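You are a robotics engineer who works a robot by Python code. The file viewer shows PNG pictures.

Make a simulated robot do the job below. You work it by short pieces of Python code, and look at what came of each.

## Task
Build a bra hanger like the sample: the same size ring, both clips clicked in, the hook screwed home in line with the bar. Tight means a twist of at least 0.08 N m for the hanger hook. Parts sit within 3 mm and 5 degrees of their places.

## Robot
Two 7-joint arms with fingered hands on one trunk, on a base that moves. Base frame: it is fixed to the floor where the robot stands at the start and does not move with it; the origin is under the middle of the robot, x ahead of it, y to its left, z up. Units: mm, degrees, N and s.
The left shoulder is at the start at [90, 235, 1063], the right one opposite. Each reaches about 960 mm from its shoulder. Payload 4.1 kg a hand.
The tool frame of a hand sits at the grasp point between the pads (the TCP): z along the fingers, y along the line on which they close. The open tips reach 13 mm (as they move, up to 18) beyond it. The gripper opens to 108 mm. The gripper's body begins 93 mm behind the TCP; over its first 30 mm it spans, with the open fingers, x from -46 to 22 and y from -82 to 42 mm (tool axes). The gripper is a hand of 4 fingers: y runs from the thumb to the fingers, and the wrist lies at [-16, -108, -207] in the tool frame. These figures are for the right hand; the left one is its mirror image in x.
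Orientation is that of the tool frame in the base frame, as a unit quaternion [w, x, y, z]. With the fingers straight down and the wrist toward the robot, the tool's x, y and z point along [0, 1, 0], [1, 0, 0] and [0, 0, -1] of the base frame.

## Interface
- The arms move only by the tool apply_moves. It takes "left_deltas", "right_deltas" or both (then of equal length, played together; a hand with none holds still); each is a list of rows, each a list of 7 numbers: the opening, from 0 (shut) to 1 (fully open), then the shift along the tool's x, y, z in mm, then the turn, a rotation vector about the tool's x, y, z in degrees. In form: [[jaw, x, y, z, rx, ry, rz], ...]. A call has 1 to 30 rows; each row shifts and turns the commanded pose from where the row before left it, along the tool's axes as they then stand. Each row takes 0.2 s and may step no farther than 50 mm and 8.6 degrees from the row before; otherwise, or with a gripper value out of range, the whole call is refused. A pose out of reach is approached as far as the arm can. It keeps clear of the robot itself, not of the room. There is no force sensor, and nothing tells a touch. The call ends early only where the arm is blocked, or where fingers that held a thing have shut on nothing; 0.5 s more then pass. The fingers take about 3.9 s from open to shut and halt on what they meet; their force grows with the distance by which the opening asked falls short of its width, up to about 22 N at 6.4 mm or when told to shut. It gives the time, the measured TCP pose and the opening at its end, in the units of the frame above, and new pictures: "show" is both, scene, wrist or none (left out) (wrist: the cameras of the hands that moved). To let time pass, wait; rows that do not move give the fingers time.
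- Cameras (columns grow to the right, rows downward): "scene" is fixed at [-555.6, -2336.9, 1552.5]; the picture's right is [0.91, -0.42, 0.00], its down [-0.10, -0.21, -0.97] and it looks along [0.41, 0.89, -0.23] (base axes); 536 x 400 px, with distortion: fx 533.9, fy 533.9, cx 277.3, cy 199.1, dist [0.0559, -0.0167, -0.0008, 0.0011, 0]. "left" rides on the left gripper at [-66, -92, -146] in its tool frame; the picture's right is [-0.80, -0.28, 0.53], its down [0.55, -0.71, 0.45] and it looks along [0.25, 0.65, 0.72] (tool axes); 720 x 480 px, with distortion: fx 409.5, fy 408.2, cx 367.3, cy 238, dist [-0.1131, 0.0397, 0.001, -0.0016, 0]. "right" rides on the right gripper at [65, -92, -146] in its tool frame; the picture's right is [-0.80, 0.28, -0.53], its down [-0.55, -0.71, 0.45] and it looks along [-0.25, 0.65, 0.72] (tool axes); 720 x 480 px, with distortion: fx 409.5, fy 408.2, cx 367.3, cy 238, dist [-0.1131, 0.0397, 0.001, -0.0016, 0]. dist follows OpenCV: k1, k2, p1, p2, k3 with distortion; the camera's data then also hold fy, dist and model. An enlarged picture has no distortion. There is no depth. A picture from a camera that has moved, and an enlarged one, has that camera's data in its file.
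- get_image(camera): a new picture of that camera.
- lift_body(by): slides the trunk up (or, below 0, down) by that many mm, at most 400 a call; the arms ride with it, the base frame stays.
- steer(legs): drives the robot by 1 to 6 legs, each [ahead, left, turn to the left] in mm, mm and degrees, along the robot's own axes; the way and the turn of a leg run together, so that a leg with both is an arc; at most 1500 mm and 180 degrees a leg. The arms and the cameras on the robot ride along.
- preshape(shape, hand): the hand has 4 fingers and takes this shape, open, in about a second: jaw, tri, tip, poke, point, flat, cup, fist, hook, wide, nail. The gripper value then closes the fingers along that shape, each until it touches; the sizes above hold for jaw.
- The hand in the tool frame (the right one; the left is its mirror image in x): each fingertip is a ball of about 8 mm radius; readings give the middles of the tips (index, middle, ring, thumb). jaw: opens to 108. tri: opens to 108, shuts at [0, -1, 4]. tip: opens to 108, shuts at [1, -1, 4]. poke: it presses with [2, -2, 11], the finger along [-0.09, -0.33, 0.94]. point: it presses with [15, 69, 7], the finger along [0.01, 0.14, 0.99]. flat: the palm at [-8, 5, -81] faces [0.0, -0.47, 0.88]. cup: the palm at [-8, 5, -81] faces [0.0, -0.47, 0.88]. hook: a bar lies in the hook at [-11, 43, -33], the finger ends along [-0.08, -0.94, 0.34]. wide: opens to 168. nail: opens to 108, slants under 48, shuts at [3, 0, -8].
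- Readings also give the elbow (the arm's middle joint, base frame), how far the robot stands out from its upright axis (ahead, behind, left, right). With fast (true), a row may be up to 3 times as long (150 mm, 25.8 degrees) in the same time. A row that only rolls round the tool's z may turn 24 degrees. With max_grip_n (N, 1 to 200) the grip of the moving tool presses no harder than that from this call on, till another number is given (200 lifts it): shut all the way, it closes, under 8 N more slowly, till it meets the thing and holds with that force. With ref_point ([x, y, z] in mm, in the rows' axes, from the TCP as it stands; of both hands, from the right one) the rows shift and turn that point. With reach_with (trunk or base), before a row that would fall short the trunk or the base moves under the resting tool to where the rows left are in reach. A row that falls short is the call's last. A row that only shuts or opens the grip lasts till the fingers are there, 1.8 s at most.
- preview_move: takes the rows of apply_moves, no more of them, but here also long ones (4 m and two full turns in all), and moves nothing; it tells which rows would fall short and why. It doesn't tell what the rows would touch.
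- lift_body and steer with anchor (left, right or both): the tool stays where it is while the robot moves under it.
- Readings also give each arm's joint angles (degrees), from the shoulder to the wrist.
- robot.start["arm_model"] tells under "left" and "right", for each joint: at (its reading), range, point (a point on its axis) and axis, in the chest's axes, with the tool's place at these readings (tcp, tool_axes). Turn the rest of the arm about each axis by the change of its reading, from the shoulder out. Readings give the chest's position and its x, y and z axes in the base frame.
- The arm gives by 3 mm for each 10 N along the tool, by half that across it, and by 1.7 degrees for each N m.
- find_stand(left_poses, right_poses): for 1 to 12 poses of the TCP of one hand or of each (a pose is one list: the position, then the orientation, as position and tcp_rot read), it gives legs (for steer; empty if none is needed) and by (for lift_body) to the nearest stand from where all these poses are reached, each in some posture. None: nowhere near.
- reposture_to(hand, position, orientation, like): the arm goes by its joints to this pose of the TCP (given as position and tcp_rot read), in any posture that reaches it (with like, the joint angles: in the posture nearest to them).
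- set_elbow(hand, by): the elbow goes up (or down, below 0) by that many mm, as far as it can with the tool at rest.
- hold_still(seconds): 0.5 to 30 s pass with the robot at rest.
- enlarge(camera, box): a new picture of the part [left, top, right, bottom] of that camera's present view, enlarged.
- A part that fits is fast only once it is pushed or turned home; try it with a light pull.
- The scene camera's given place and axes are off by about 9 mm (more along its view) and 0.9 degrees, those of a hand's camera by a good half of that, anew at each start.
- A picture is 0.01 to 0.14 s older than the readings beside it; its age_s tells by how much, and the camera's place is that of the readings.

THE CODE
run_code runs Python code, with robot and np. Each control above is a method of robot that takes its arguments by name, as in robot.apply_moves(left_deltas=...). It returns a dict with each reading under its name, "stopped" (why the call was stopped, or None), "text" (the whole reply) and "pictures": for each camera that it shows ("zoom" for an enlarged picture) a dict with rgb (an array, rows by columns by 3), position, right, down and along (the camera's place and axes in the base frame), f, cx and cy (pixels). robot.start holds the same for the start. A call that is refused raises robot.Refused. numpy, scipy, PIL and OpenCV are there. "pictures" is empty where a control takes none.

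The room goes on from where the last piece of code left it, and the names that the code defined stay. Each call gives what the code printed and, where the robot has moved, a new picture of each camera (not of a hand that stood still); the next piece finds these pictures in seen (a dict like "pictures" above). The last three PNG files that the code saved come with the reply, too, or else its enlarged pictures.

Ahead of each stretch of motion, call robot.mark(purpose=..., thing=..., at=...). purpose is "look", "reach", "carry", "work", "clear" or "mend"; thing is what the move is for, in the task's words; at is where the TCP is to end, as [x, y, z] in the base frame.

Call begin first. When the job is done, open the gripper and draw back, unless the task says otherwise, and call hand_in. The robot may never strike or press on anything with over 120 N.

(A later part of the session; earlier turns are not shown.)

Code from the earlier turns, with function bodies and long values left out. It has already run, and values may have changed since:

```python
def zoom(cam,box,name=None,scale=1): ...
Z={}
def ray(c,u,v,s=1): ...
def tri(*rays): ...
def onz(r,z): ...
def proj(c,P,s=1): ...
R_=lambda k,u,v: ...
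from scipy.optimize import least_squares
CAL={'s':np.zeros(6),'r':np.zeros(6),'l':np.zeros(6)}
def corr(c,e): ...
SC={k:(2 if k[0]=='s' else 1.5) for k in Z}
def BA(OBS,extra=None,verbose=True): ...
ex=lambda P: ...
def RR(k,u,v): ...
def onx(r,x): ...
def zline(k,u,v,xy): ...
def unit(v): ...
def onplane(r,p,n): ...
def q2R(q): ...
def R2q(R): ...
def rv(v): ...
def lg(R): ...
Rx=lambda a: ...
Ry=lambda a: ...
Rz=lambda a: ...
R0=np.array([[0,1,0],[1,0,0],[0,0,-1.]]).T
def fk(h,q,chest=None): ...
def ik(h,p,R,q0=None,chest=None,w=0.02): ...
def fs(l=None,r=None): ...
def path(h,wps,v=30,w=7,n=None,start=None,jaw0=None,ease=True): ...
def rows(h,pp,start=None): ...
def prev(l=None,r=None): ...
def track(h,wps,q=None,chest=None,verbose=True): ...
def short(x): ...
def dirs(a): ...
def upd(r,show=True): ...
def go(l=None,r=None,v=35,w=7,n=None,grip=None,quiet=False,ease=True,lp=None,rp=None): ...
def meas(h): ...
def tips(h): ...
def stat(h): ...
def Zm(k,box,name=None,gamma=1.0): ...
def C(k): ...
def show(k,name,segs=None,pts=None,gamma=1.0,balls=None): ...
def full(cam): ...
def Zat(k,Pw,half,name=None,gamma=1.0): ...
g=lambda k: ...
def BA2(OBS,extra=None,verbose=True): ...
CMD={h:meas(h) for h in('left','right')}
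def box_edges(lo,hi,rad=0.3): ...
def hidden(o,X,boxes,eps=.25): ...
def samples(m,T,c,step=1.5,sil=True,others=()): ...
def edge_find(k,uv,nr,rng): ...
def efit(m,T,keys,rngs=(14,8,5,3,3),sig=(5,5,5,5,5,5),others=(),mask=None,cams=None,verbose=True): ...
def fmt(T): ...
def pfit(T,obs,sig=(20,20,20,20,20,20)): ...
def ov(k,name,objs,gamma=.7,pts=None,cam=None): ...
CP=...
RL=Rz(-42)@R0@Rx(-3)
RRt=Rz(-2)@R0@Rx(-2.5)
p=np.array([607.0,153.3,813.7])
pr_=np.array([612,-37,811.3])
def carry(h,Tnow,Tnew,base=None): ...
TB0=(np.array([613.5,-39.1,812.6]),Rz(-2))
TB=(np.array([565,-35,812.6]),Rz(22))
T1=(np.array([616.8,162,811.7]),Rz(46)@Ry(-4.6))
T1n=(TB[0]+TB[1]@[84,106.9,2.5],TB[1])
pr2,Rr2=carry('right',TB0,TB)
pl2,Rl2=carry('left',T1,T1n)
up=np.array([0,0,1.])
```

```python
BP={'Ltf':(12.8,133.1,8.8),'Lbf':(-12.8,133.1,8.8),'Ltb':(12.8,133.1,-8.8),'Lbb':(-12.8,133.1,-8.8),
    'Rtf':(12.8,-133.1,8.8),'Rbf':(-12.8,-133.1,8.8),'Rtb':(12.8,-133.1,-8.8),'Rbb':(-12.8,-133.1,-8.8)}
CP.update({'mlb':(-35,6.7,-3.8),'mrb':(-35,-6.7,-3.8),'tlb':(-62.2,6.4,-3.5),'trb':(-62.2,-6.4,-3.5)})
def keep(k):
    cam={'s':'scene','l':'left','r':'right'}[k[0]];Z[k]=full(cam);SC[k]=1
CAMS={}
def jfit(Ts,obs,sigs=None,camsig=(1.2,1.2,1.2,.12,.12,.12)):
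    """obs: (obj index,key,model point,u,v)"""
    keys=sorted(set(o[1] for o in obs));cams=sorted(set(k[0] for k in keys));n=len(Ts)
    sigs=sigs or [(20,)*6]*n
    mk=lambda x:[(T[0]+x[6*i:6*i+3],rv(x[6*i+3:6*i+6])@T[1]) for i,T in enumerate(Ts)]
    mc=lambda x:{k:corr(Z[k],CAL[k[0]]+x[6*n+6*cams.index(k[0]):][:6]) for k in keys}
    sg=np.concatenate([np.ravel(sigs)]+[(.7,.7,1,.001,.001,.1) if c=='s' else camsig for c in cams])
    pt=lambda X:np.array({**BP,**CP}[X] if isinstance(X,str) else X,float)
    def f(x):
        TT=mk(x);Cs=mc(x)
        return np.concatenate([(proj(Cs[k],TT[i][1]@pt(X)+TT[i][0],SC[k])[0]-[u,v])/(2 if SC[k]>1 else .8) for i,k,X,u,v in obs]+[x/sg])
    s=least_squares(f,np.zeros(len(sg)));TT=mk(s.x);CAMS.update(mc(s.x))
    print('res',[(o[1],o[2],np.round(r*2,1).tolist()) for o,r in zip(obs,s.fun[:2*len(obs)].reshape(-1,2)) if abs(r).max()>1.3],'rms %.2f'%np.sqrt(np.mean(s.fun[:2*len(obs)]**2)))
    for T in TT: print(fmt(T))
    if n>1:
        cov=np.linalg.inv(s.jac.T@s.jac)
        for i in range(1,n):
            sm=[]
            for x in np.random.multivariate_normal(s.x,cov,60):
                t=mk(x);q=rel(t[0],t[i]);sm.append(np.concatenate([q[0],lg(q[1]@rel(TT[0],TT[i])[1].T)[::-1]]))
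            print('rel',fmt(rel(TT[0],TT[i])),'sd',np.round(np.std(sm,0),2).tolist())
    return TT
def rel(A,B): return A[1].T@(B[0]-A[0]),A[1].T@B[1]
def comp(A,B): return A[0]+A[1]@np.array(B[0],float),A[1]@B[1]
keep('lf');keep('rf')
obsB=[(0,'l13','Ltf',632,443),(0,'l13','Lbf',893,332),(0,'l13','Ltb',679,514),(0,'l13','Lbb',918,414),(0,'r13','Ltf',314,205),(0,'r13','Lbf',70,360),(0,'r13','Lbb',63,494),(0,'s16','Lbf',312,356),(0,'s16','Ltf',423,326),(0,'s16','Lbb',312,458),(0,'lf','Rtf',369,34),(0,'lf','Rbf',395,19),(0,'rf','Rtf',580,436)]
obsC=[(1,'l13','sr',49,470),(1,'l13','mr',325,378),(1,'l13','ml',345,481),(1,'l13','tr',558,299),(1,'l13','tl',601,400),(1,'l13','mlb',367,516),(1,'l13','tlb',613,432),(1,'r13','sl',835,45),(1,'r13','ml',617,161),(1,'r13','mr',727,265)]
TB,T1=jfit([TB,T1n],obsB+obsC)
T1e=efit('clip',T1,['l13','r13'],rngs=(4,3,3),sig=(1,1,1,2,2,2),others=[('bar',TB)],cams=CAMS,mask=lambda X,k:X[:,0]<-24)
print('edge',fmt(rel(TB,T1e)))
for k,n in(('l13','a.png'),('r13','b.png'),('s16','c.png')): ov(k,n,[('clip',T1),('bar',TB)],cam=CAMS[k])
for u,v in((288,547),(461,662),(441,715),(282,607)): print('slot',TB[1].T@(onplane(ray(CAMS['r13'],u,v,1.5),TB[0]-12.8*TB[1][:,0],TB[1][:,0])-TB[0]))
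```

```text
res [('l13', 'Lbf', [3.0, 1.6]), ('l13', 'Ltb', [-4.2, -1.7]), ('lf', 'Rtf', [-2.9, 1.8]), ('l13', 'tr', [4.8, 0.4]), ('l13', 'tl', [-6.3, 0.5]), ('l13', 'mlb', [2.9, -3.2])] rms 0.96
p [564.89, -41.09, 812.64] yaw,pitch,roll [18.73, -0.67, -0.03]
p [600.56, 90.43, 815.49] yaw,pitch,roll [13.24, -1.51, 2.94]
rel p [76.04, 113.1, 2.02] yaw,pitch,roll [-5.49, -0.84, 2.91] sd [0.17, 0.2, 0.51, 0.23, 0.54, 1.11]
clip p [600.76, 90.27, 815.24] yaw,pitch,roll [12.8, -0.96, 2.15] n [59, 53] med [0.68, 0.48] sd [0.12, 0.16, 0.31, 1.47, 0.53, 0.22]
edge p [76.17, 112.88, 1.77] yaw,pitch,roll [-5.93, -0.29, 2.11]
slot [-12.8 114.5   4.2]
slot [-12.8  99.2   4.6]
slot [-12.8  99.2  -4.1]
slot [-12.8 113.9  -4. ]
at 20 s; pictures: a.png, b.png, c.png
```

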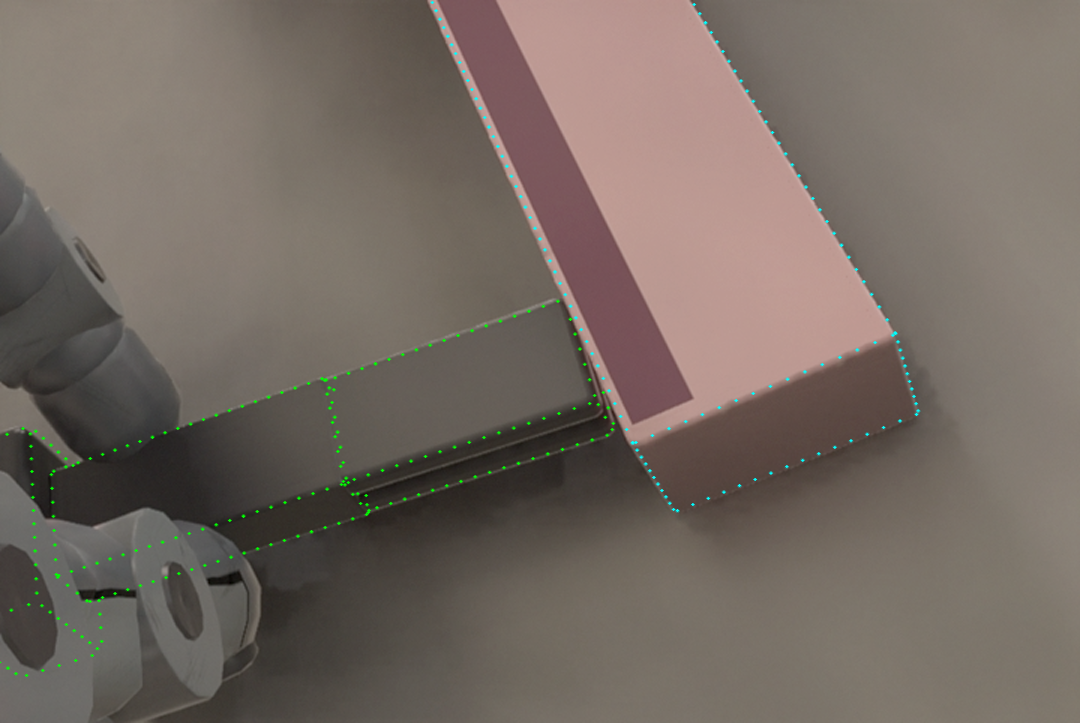

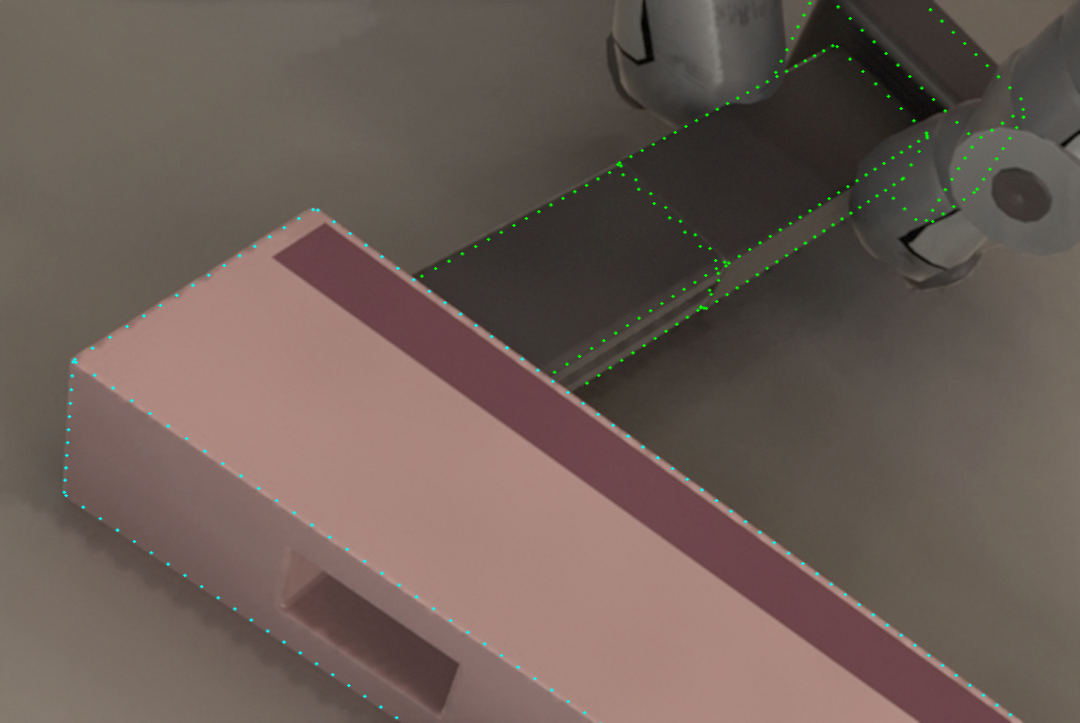

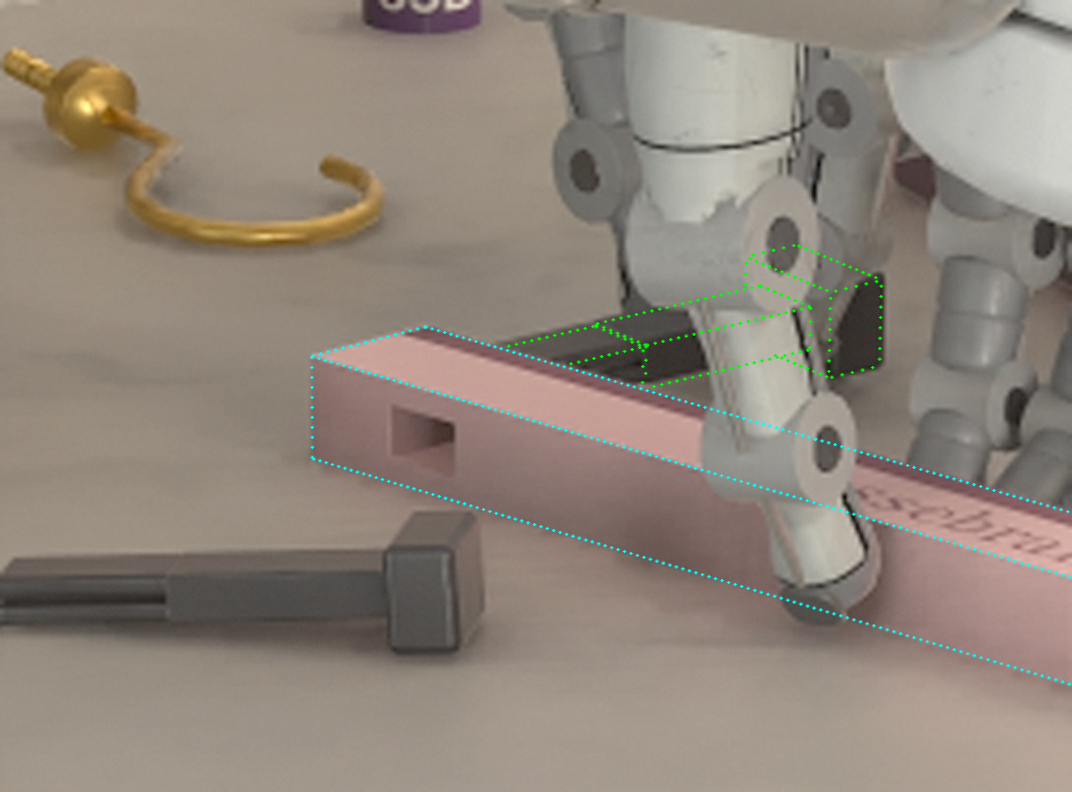

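```python
p,R=CMD['left'];B=TB[1]
go(lp=[(p+B@[3,-2,0],R,0),(p+B@[4,-5.5,-1],Rz(-1)@R,0),(p+B@[4,-7.5,-1.6],Rz(-2)@R,0)])
def three(n,Pw,objs,hl=130,hr=110,hs=16):
    for c,h,f in(('l',hl,'a.png'),('r',hr,'b.png'),('s',hs,'c.png')):
        if h: Zat(c+str(n),Pw,h);ov(c+str(n),f,objs)
    keep('lf');keep('rf')
three(20,TB[0]+TB[1]@[38,107,0],[],140,130)
```

```text
t 21.6 left pos [597.9  85.1 816.9] err [ 1.2 -0.8  0.3] rot err [-0.01, 0.04, -0.09] w 8.3 
  q [52.4, 48.2, -43.2, 115.5, 79.3, -67.9, 1.0] elbow [369.7, 462.7, 927.6] chest [4.4, -0.6, 1048.7] 
  tips [[-0.3, 14.4, 5.0], [8.3, -2.4, -60.8], [27.3, -4.8, -69.0], [-0.1, -12.0, 3.3]]
at 22 s; pictures: scene, left, a.png, b.png, c.png
```

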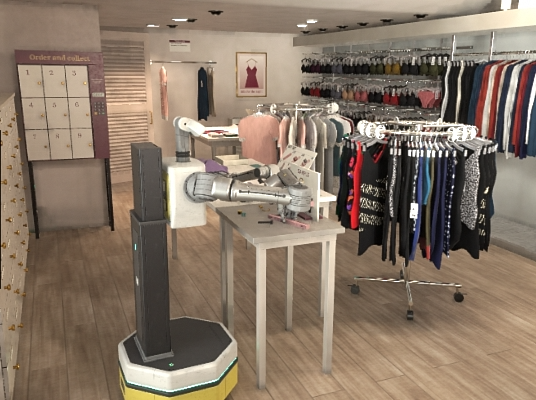

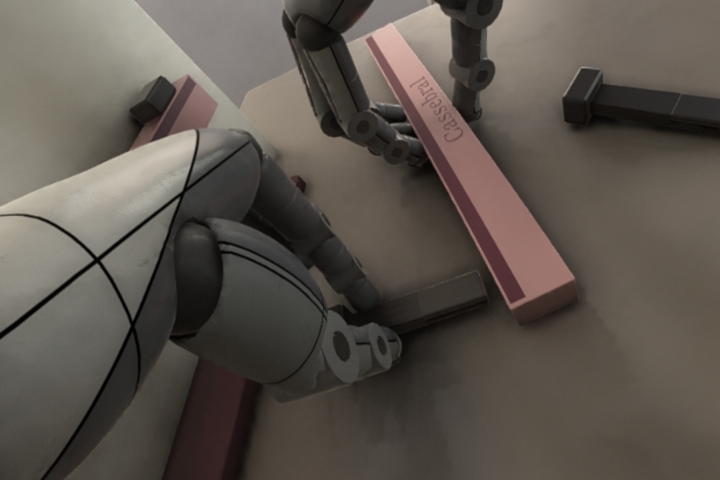

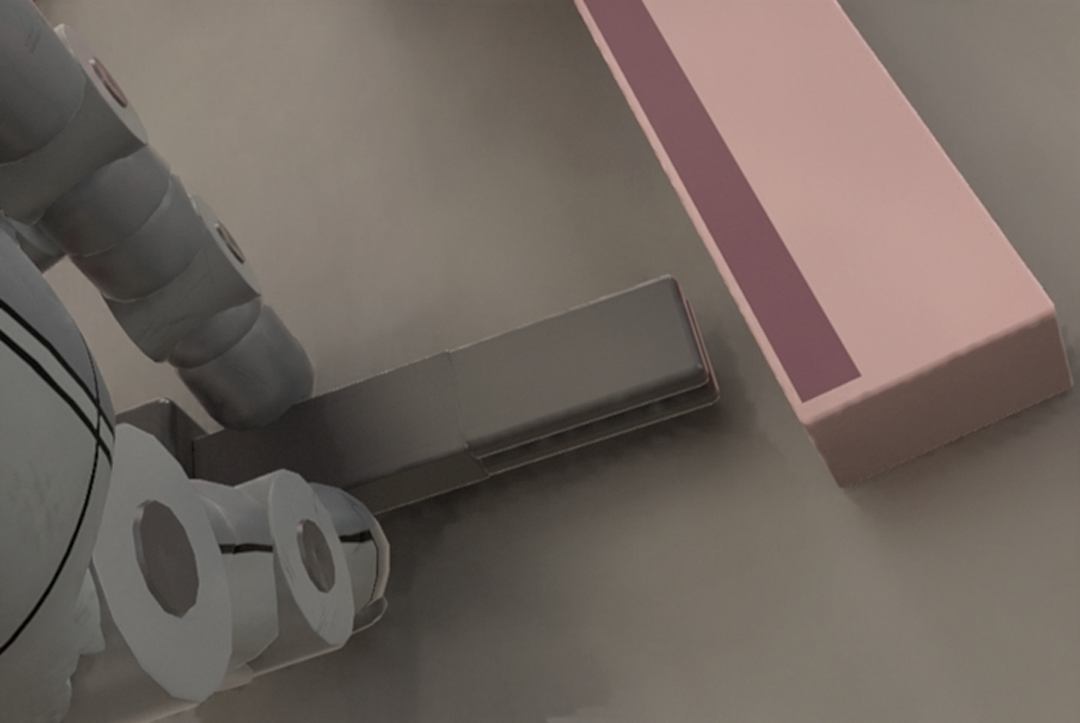

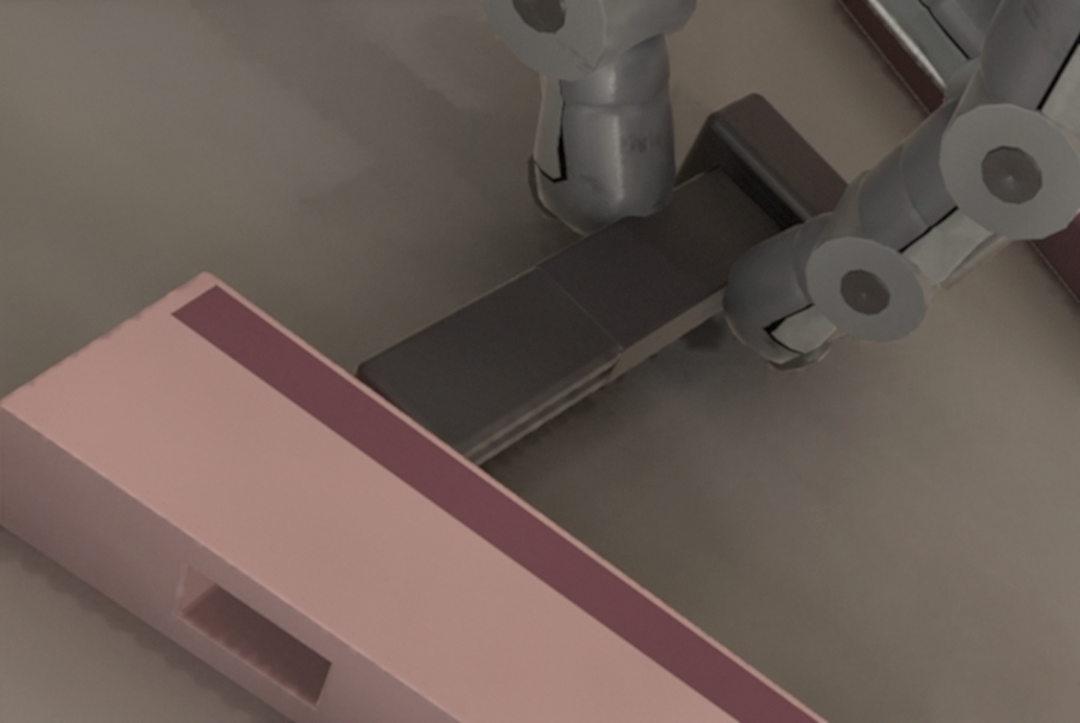

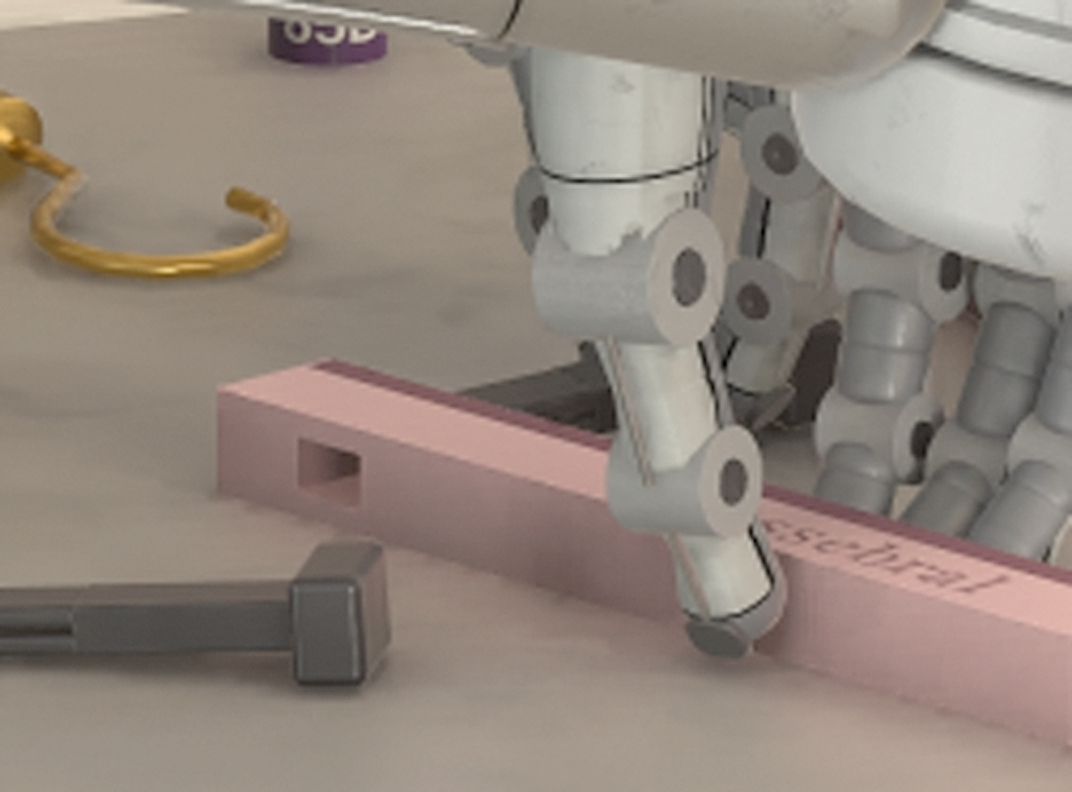

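```python
CP['tl']=(-62.5,6.5,3.3);CP['tr']=(-62.0,-6.5,3.5)
obsB=[(0,'l20','Ltf',805,423),(0,'l20','Lbf',1056,306),(0,'l20','Ltb',842,489),(0,'l20','Lbb',1074,384),(0,'r20','Ltf',206,270),(0,'r20','Lbf',0,402),(0,'s20','Lbf',218,389),(0,'s20','Ltf',328,358),(0,'s20','Lbb',218,491),(0,'lf','Rtf',364,39),(0,'lf','Rbf',390,23),(0,'rf','Rtf',580,436)]
obsC=[(1,'l20','sr',193,438),(1,'l20','mr',449,351),(1,'l20','ml',467,446),(1,'l20','tr',668,275),(1,'l20','tl',708,373),(1,'l20','mlb',489,478),(1,'l20','tlb',719,402),(1,'r20','sl',720,166),(1,'r20','ml',538,264),(1,'r20','mr',622,351),(1,'r20','tl',361,364)]
TB,T1=jfit([TB,comp(TB,([81,107,0],Rz(-7)))],obsB+obsC,sigs=[(5,5,.5,.3,.3,5),(20,)*6])
T1e=efit('clip',T1,['l20','r20'],rngs=(4,3,3),sig=(1,1,1,2,2,2),others=[('bar',TB)],cams=CAMS,mask=lambda X,k:X[:,0]<-24)
for T in(T1,T1e):
    q=rel(TB,T);print(fmt(q),'tip',q[0]+q[1]@[-62.6,0,0])
for k,n in(('r20','b.png'),('s20','c.png')): ov(k,n,[('clip',T1),('bar',TB)],cam=CAMS[k])
```

```text
res [('r20', 'Ltf', [2.8, 0.2]), ('s20', 'Ltf', [2.6, 0.5]), ('l20', 'tr', [1.4, 3.0]), ('l20', 'tl', [-4.0, -1.7])] rms 0.70
p [564.88, -41.02, 812.62] yaw,pitch,roll [18.77, -0.66, -0.05]
p [607.43, 84.81, 813.44] yaw,pitch,roll [11.15, -1.91, 4.46]
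rel p [80.78, 105.44, -0.03] yaw,pitch,roll [-7.61, -1.25, 4.42] sd [0.14, 0.19, 0.42, 0.2, 0.33, 1.07]
clip p [607.55, 84.85, 813.27] yaw,pitch,roll [11.2, -1.75, 2.91] n [66, 55] med [0.54, 0.42] sd [0.11, 0.17, 0.32, 1.45, 0.51, 0.23]
p [80.78, 105.44, -0.03] yaw,pitch,roll [-7.61, -1.25, 4.42] tip [ 18.7 113.7  -1.4]
p [80.9, 105.45, -0.2] yaw,pitch,roll [-7.56, -1.09, 2.87] tip [ 18.9 113.7  -1.4]
at 22 s; pictures: b.png, c.png
```

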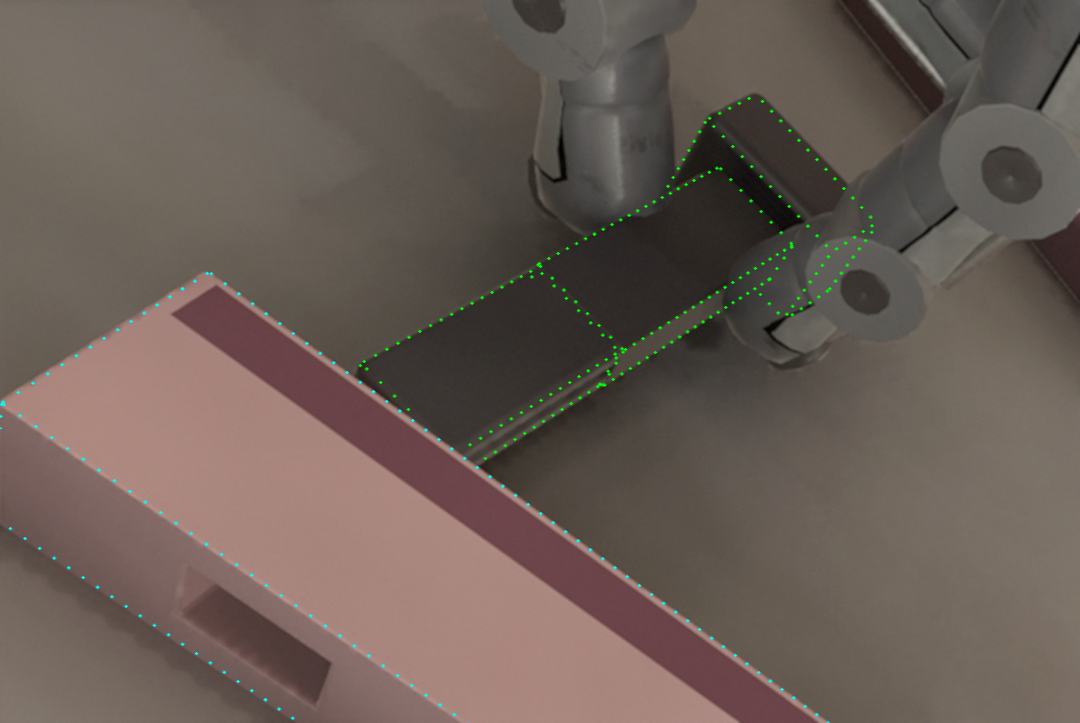

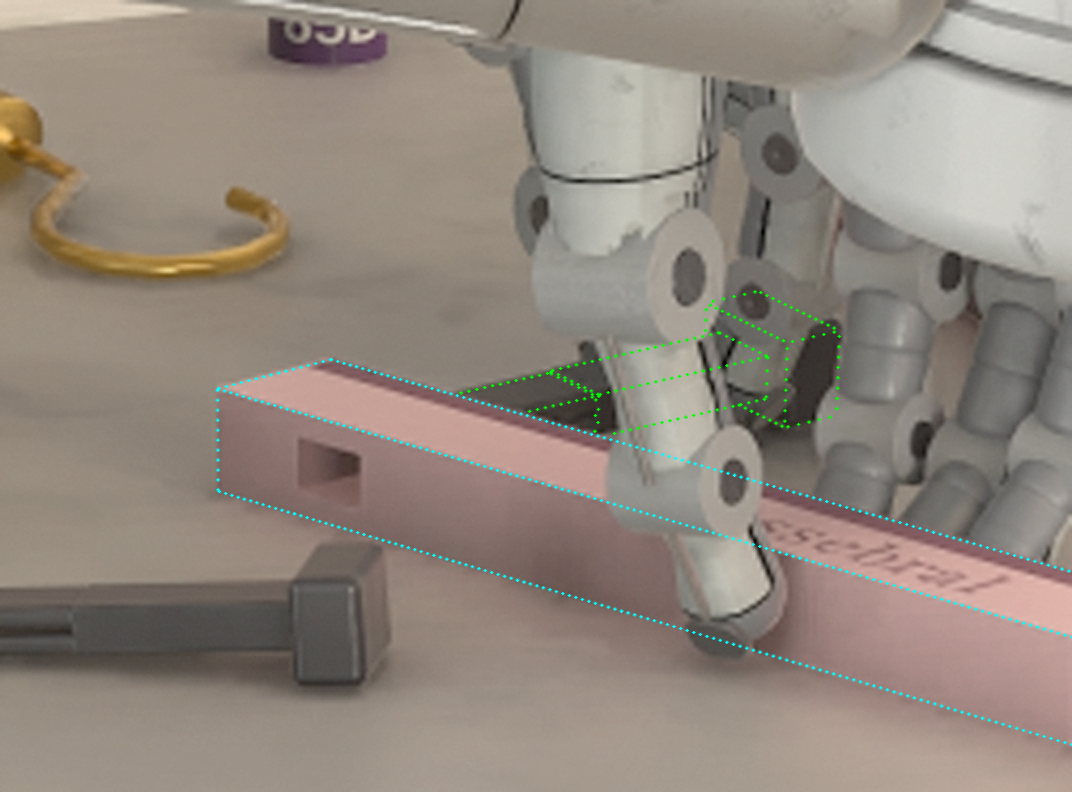

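```python
T1=comp(TB,([80.85,105.45,-0.1],Rz(-7.6)@Ry(-1.2)@Rx(3.5)))
T1n=comp(TB,([78,106.8,0.0],np.eye(3)))
p,R=carry('left',T1,T1n)
go(l=[(p,R,0)],n=3)
three(21,TB[0]+TB[1]@[34,107,0],[],140,130)
```

```text
t 22.7 left pos [594.2  83.5 817. ] err [ 0.6 -1.5  0.3] rot err [0.25, -0.03, -0.04] w 8.3 
  q [48.6, 49.0, -41.8, 119.3, 73.1, -64.8, 10.3] elbow [350.6, 472.1, 913.2] chest [4.3, -0.6, 1048.7] 
  tips [[-0.3, 14.4, 5.0], [8.3, -2.4, -60.8], [27.3, -4.8, -69.0], [-0.1, -12.0, 3.3]]
at 23 s; pictures: scene, left, a.png, b.png, c.png
```

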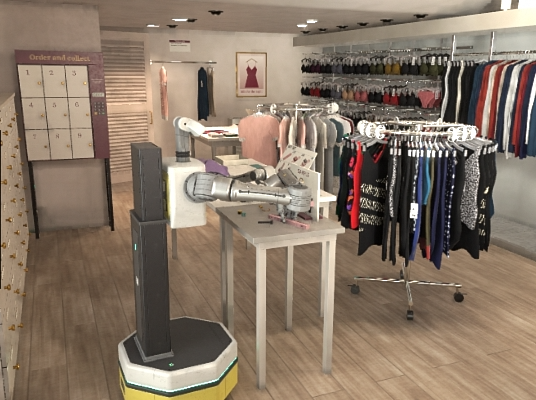

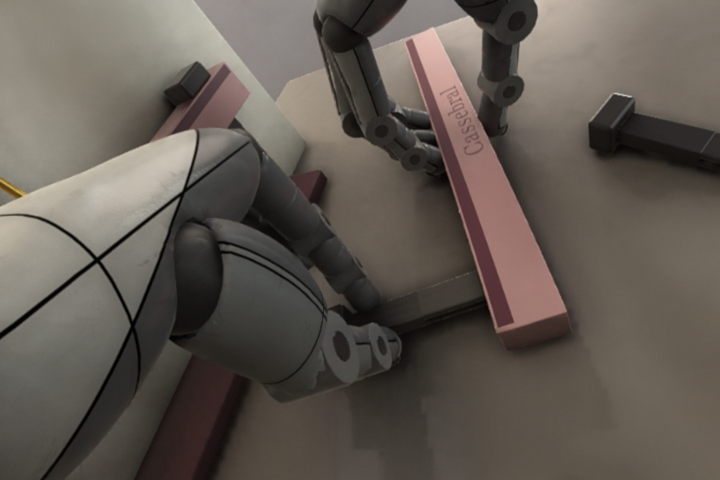

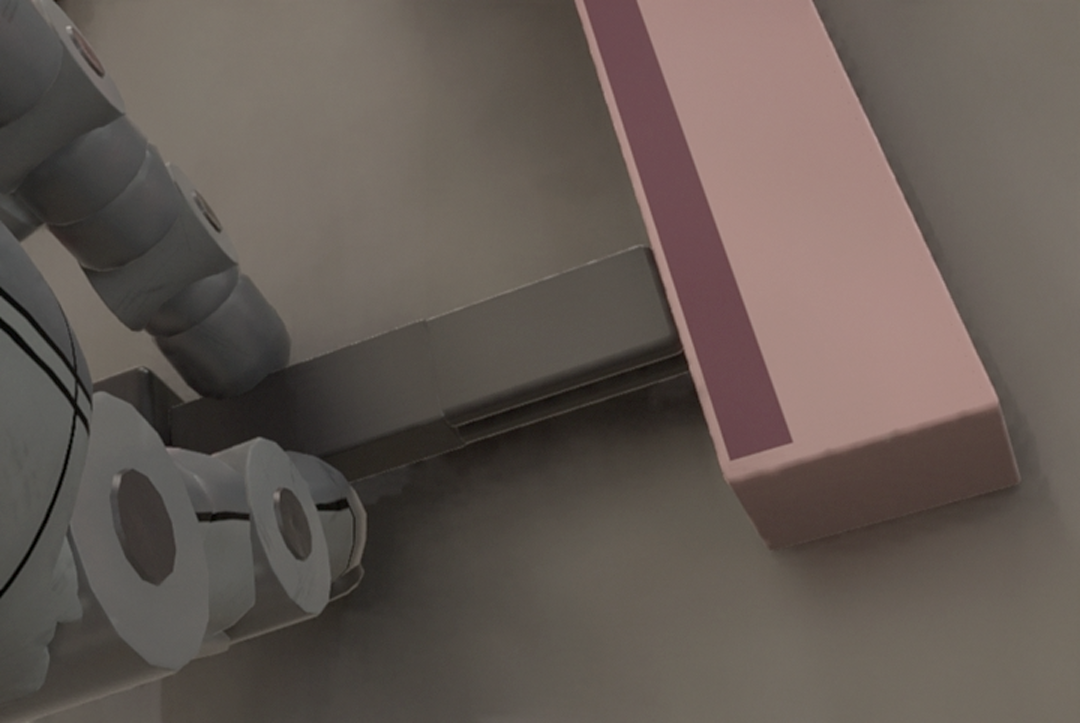

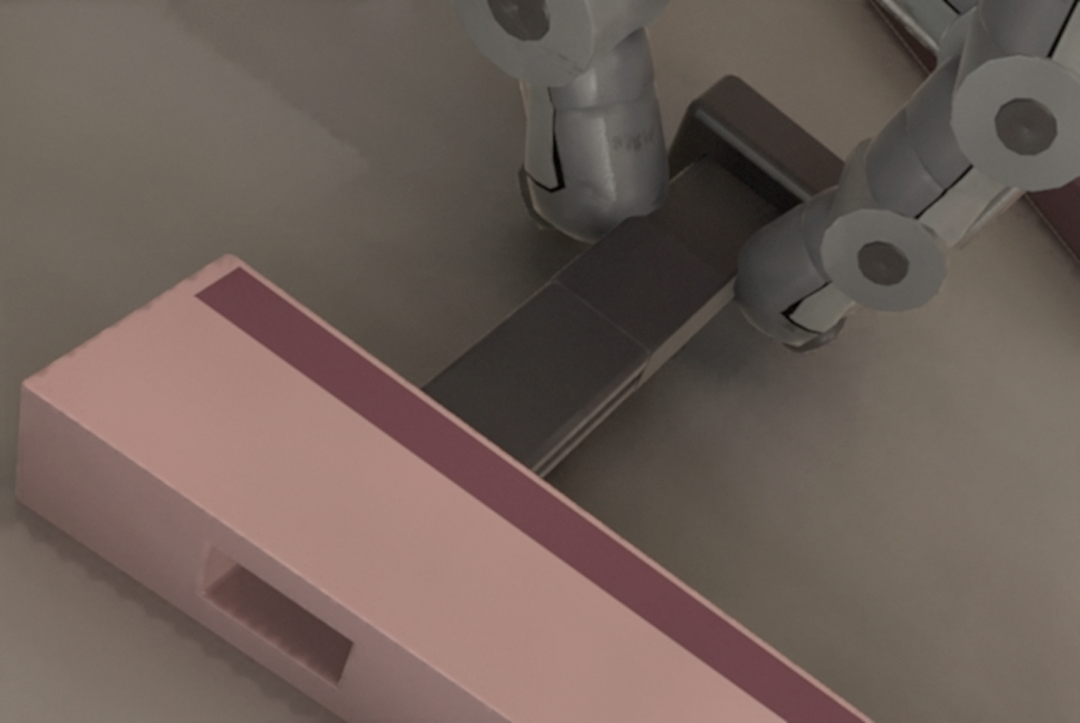

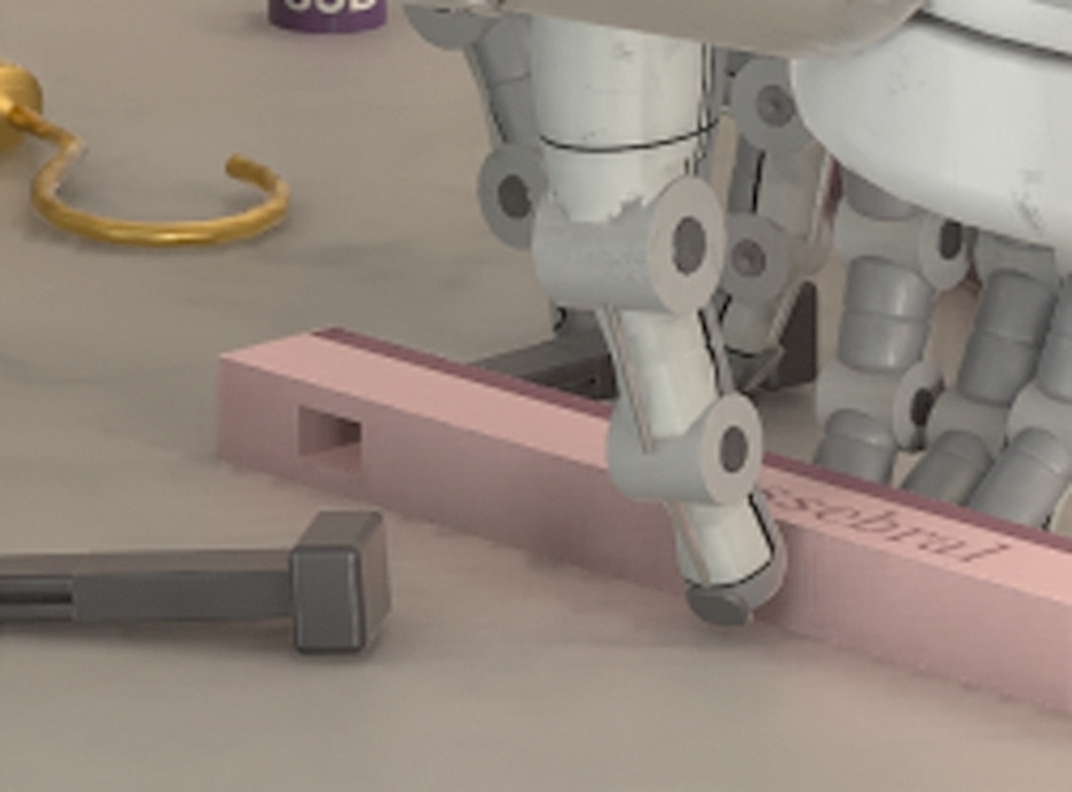

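```python
obsB=[(0,'l21','Ltf',727,479),(0,'l21','Lbf',1000,404),(0,'l21','Ltb',772,550),(0,'l21','Lbb',1021,481),(0,'r21','Ltf',229,252),(0,'r21','Lbf',22,384),(0,'r21','Lbb',16,497),(0,'s21','Lbf',219,356),(0,'s21','Ltf',329,326),(0,'s21','Lbb',219,458),(0,'lf','Rtf',405,40),(0,'lf','Rbf',433,27),(0,'rf','Rtf',580,436)]
obsC=[(1,'l21','sr',171,406),(1,'l21','mr',426,319),(1,'l21','ml',444,414),(1,'l21','tr',644,243),(1,'l21','mlb',466,446),(1,'r21','sl',705,154),(1,'r21','ml',553,279),(1,'r21','mr',650,354)]
TB,T1=jfit([TB,T1n],obsB+obsC,sigs=[(5,5,.5,.3,.3,5),(20,20,20,.7,.7,.7)])
T1e=efit('clip',T1,['l21','r21'],rngs=(4,3,3),sig=(1,1,1,2,2,2),others=[('bar',TB)],cams=CAMS,mask=lambda X,k:X[:,0]<-24)
for T in(T1,T1e):
    q=rel(TB,T);print(fmt(q),'tip',q[0]+q[1]@[-62.6,0,0])
```

```text
res [('l21', 'Ltb', [-3.3, -0.7]), ('s21', 'Ltf', [2.9, -0.1])] rms 0.66
p [565.22, -40.51, 812.57] yaw,pitch,roll [18.56, -0.69, -0.18]
p [603.54, 85.6, 813.46] yaw,pitch,roll [19.08, -0.61, 0.24]
rel p [76.48, 107.35, 0.3] yaw,pitch,roll [0.52, 0.09, 0.43] sd [0.2, 0.21, 0.44, 0.27, 0.51, 0.56]
clip p [603.81, 85.79, 813.27] yaw,pitch,roll [19.15, -0.43, -1.44] n [58, 54] med [0.54, 0.54] sd [0.15, 0.19, 0.37, 1.35, 0.68, 0.26]
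p [76.48, 107.35, 0.3] yaw,pitch,roll [0.52, 0.09, 0.43] tip [ 13.9 106.8   0.4]
p [76.79, 107.45, 0.1] yaw,pitch,roll [0.59, 0.26, -1.26] tip [ 14.2 106.8   0.4]
at 23 s; pictures: none, as the robot has not moved
```

```python
p,R=CMD['left'];B=Rz(18.6)
robot.mark(purpose='work',thing='first clip',at=(p+B@[-38,0,0]).tolist())
go(lp=[(p+B@[-d,-0.2,-0.3],R,0) for d in(1.5,3,5,8,12,16)])
three(22,TB[0]+TB[1]@[24,107,0],[('clip',comp(TB,([60.6,106.8,0],np.eye(3)))),('bar',TB)],140,130,0)
```

```text
t 24.4 left pos [577.9  77.7 817.4] err [-0.6 -2.   1. ] rot err [0.14, -0.05, -0.03] w 8.3 
  q [47.8, 49.1, -42.1, 122.1, 71.4, -65.0, 12.7] elbow [353.2, 475.8, 912.2] chest [4.3, -0.6, 1048.7] 
  tips [[-0.3, 14.4, 5.0], [8.3, -2.4, -60.8], [27.3, -4.8, -69.0], [-0.1, -12.0, 3.3]]
at 24 s; pictures: scene, left, a.png, b.png
```

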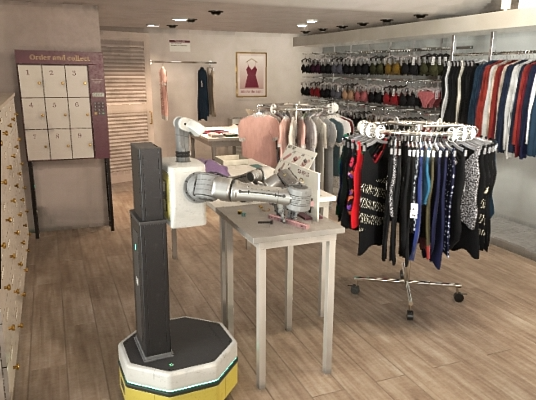

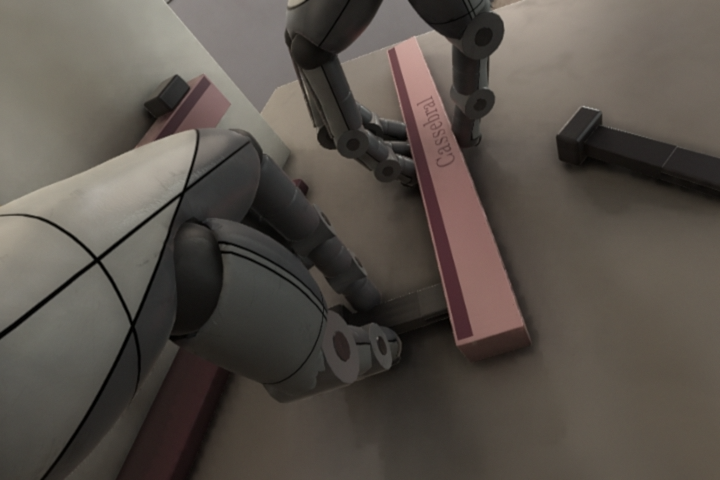

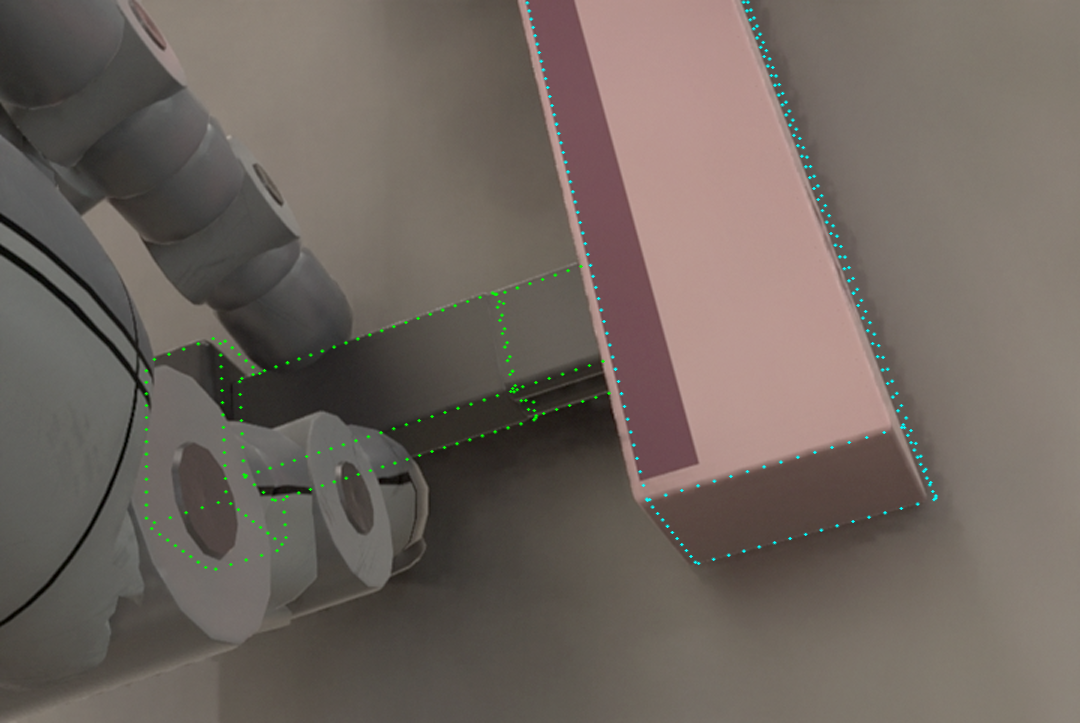

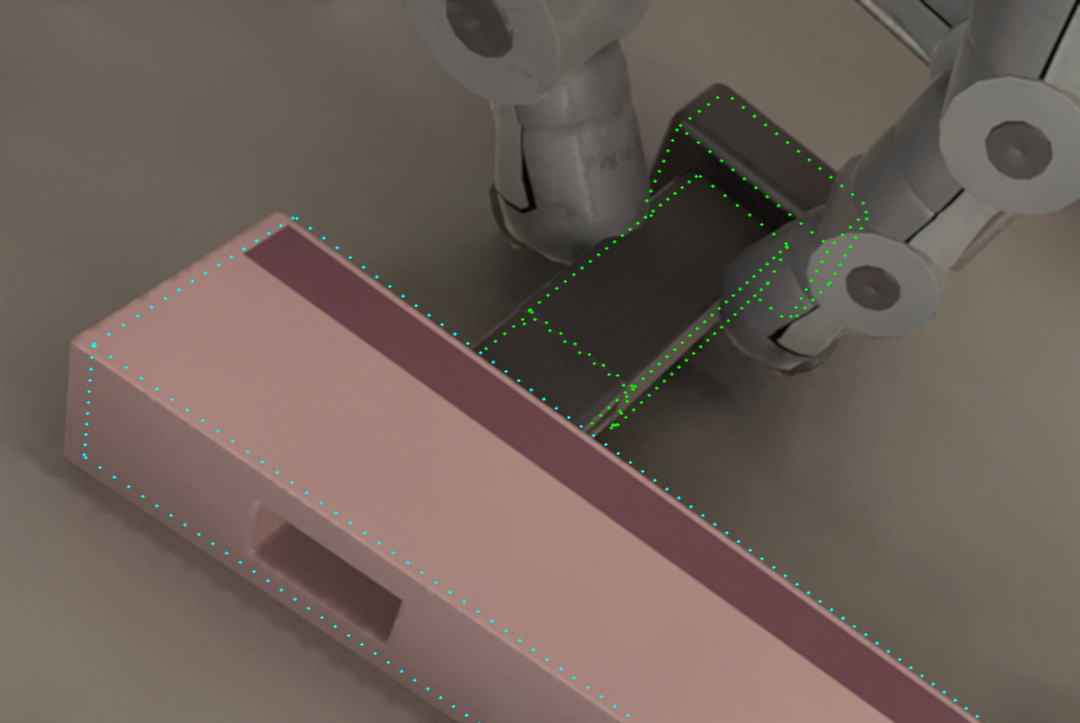

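```python
p,R=CMD['left']
go(lp=[(p+B@[-d,0,0],R,0) for d in(4,9,14,19,23,25)])
three(23,TB[0]+TB[1]@[10,107,0],[('clip',comp(TB,([36,106.8,0],np.eye(3))))],140,130,16)
```

```text
t 26.1 left pos [554.2  70.  816.9] err [-0.6 -1.8  0.5] rot err [0.11, 0.06, -0.04] w 8.2 
  q [46.6, 49.3, -42.6, 126.5, 68.6, -65.7, 16.5] elbow [347.3, 479.9, 908.3] chest [4.2, -0.6, 1048.7] 
  tips [[-0.3, 14.4, 5.0], [8.3, -2.4, -60.8], [27.3, -4.8, -69.0], [-0.1, -12.0, 3.3]]
at 26 s; pictures: scene, left, a.png, b.png, c.png
```

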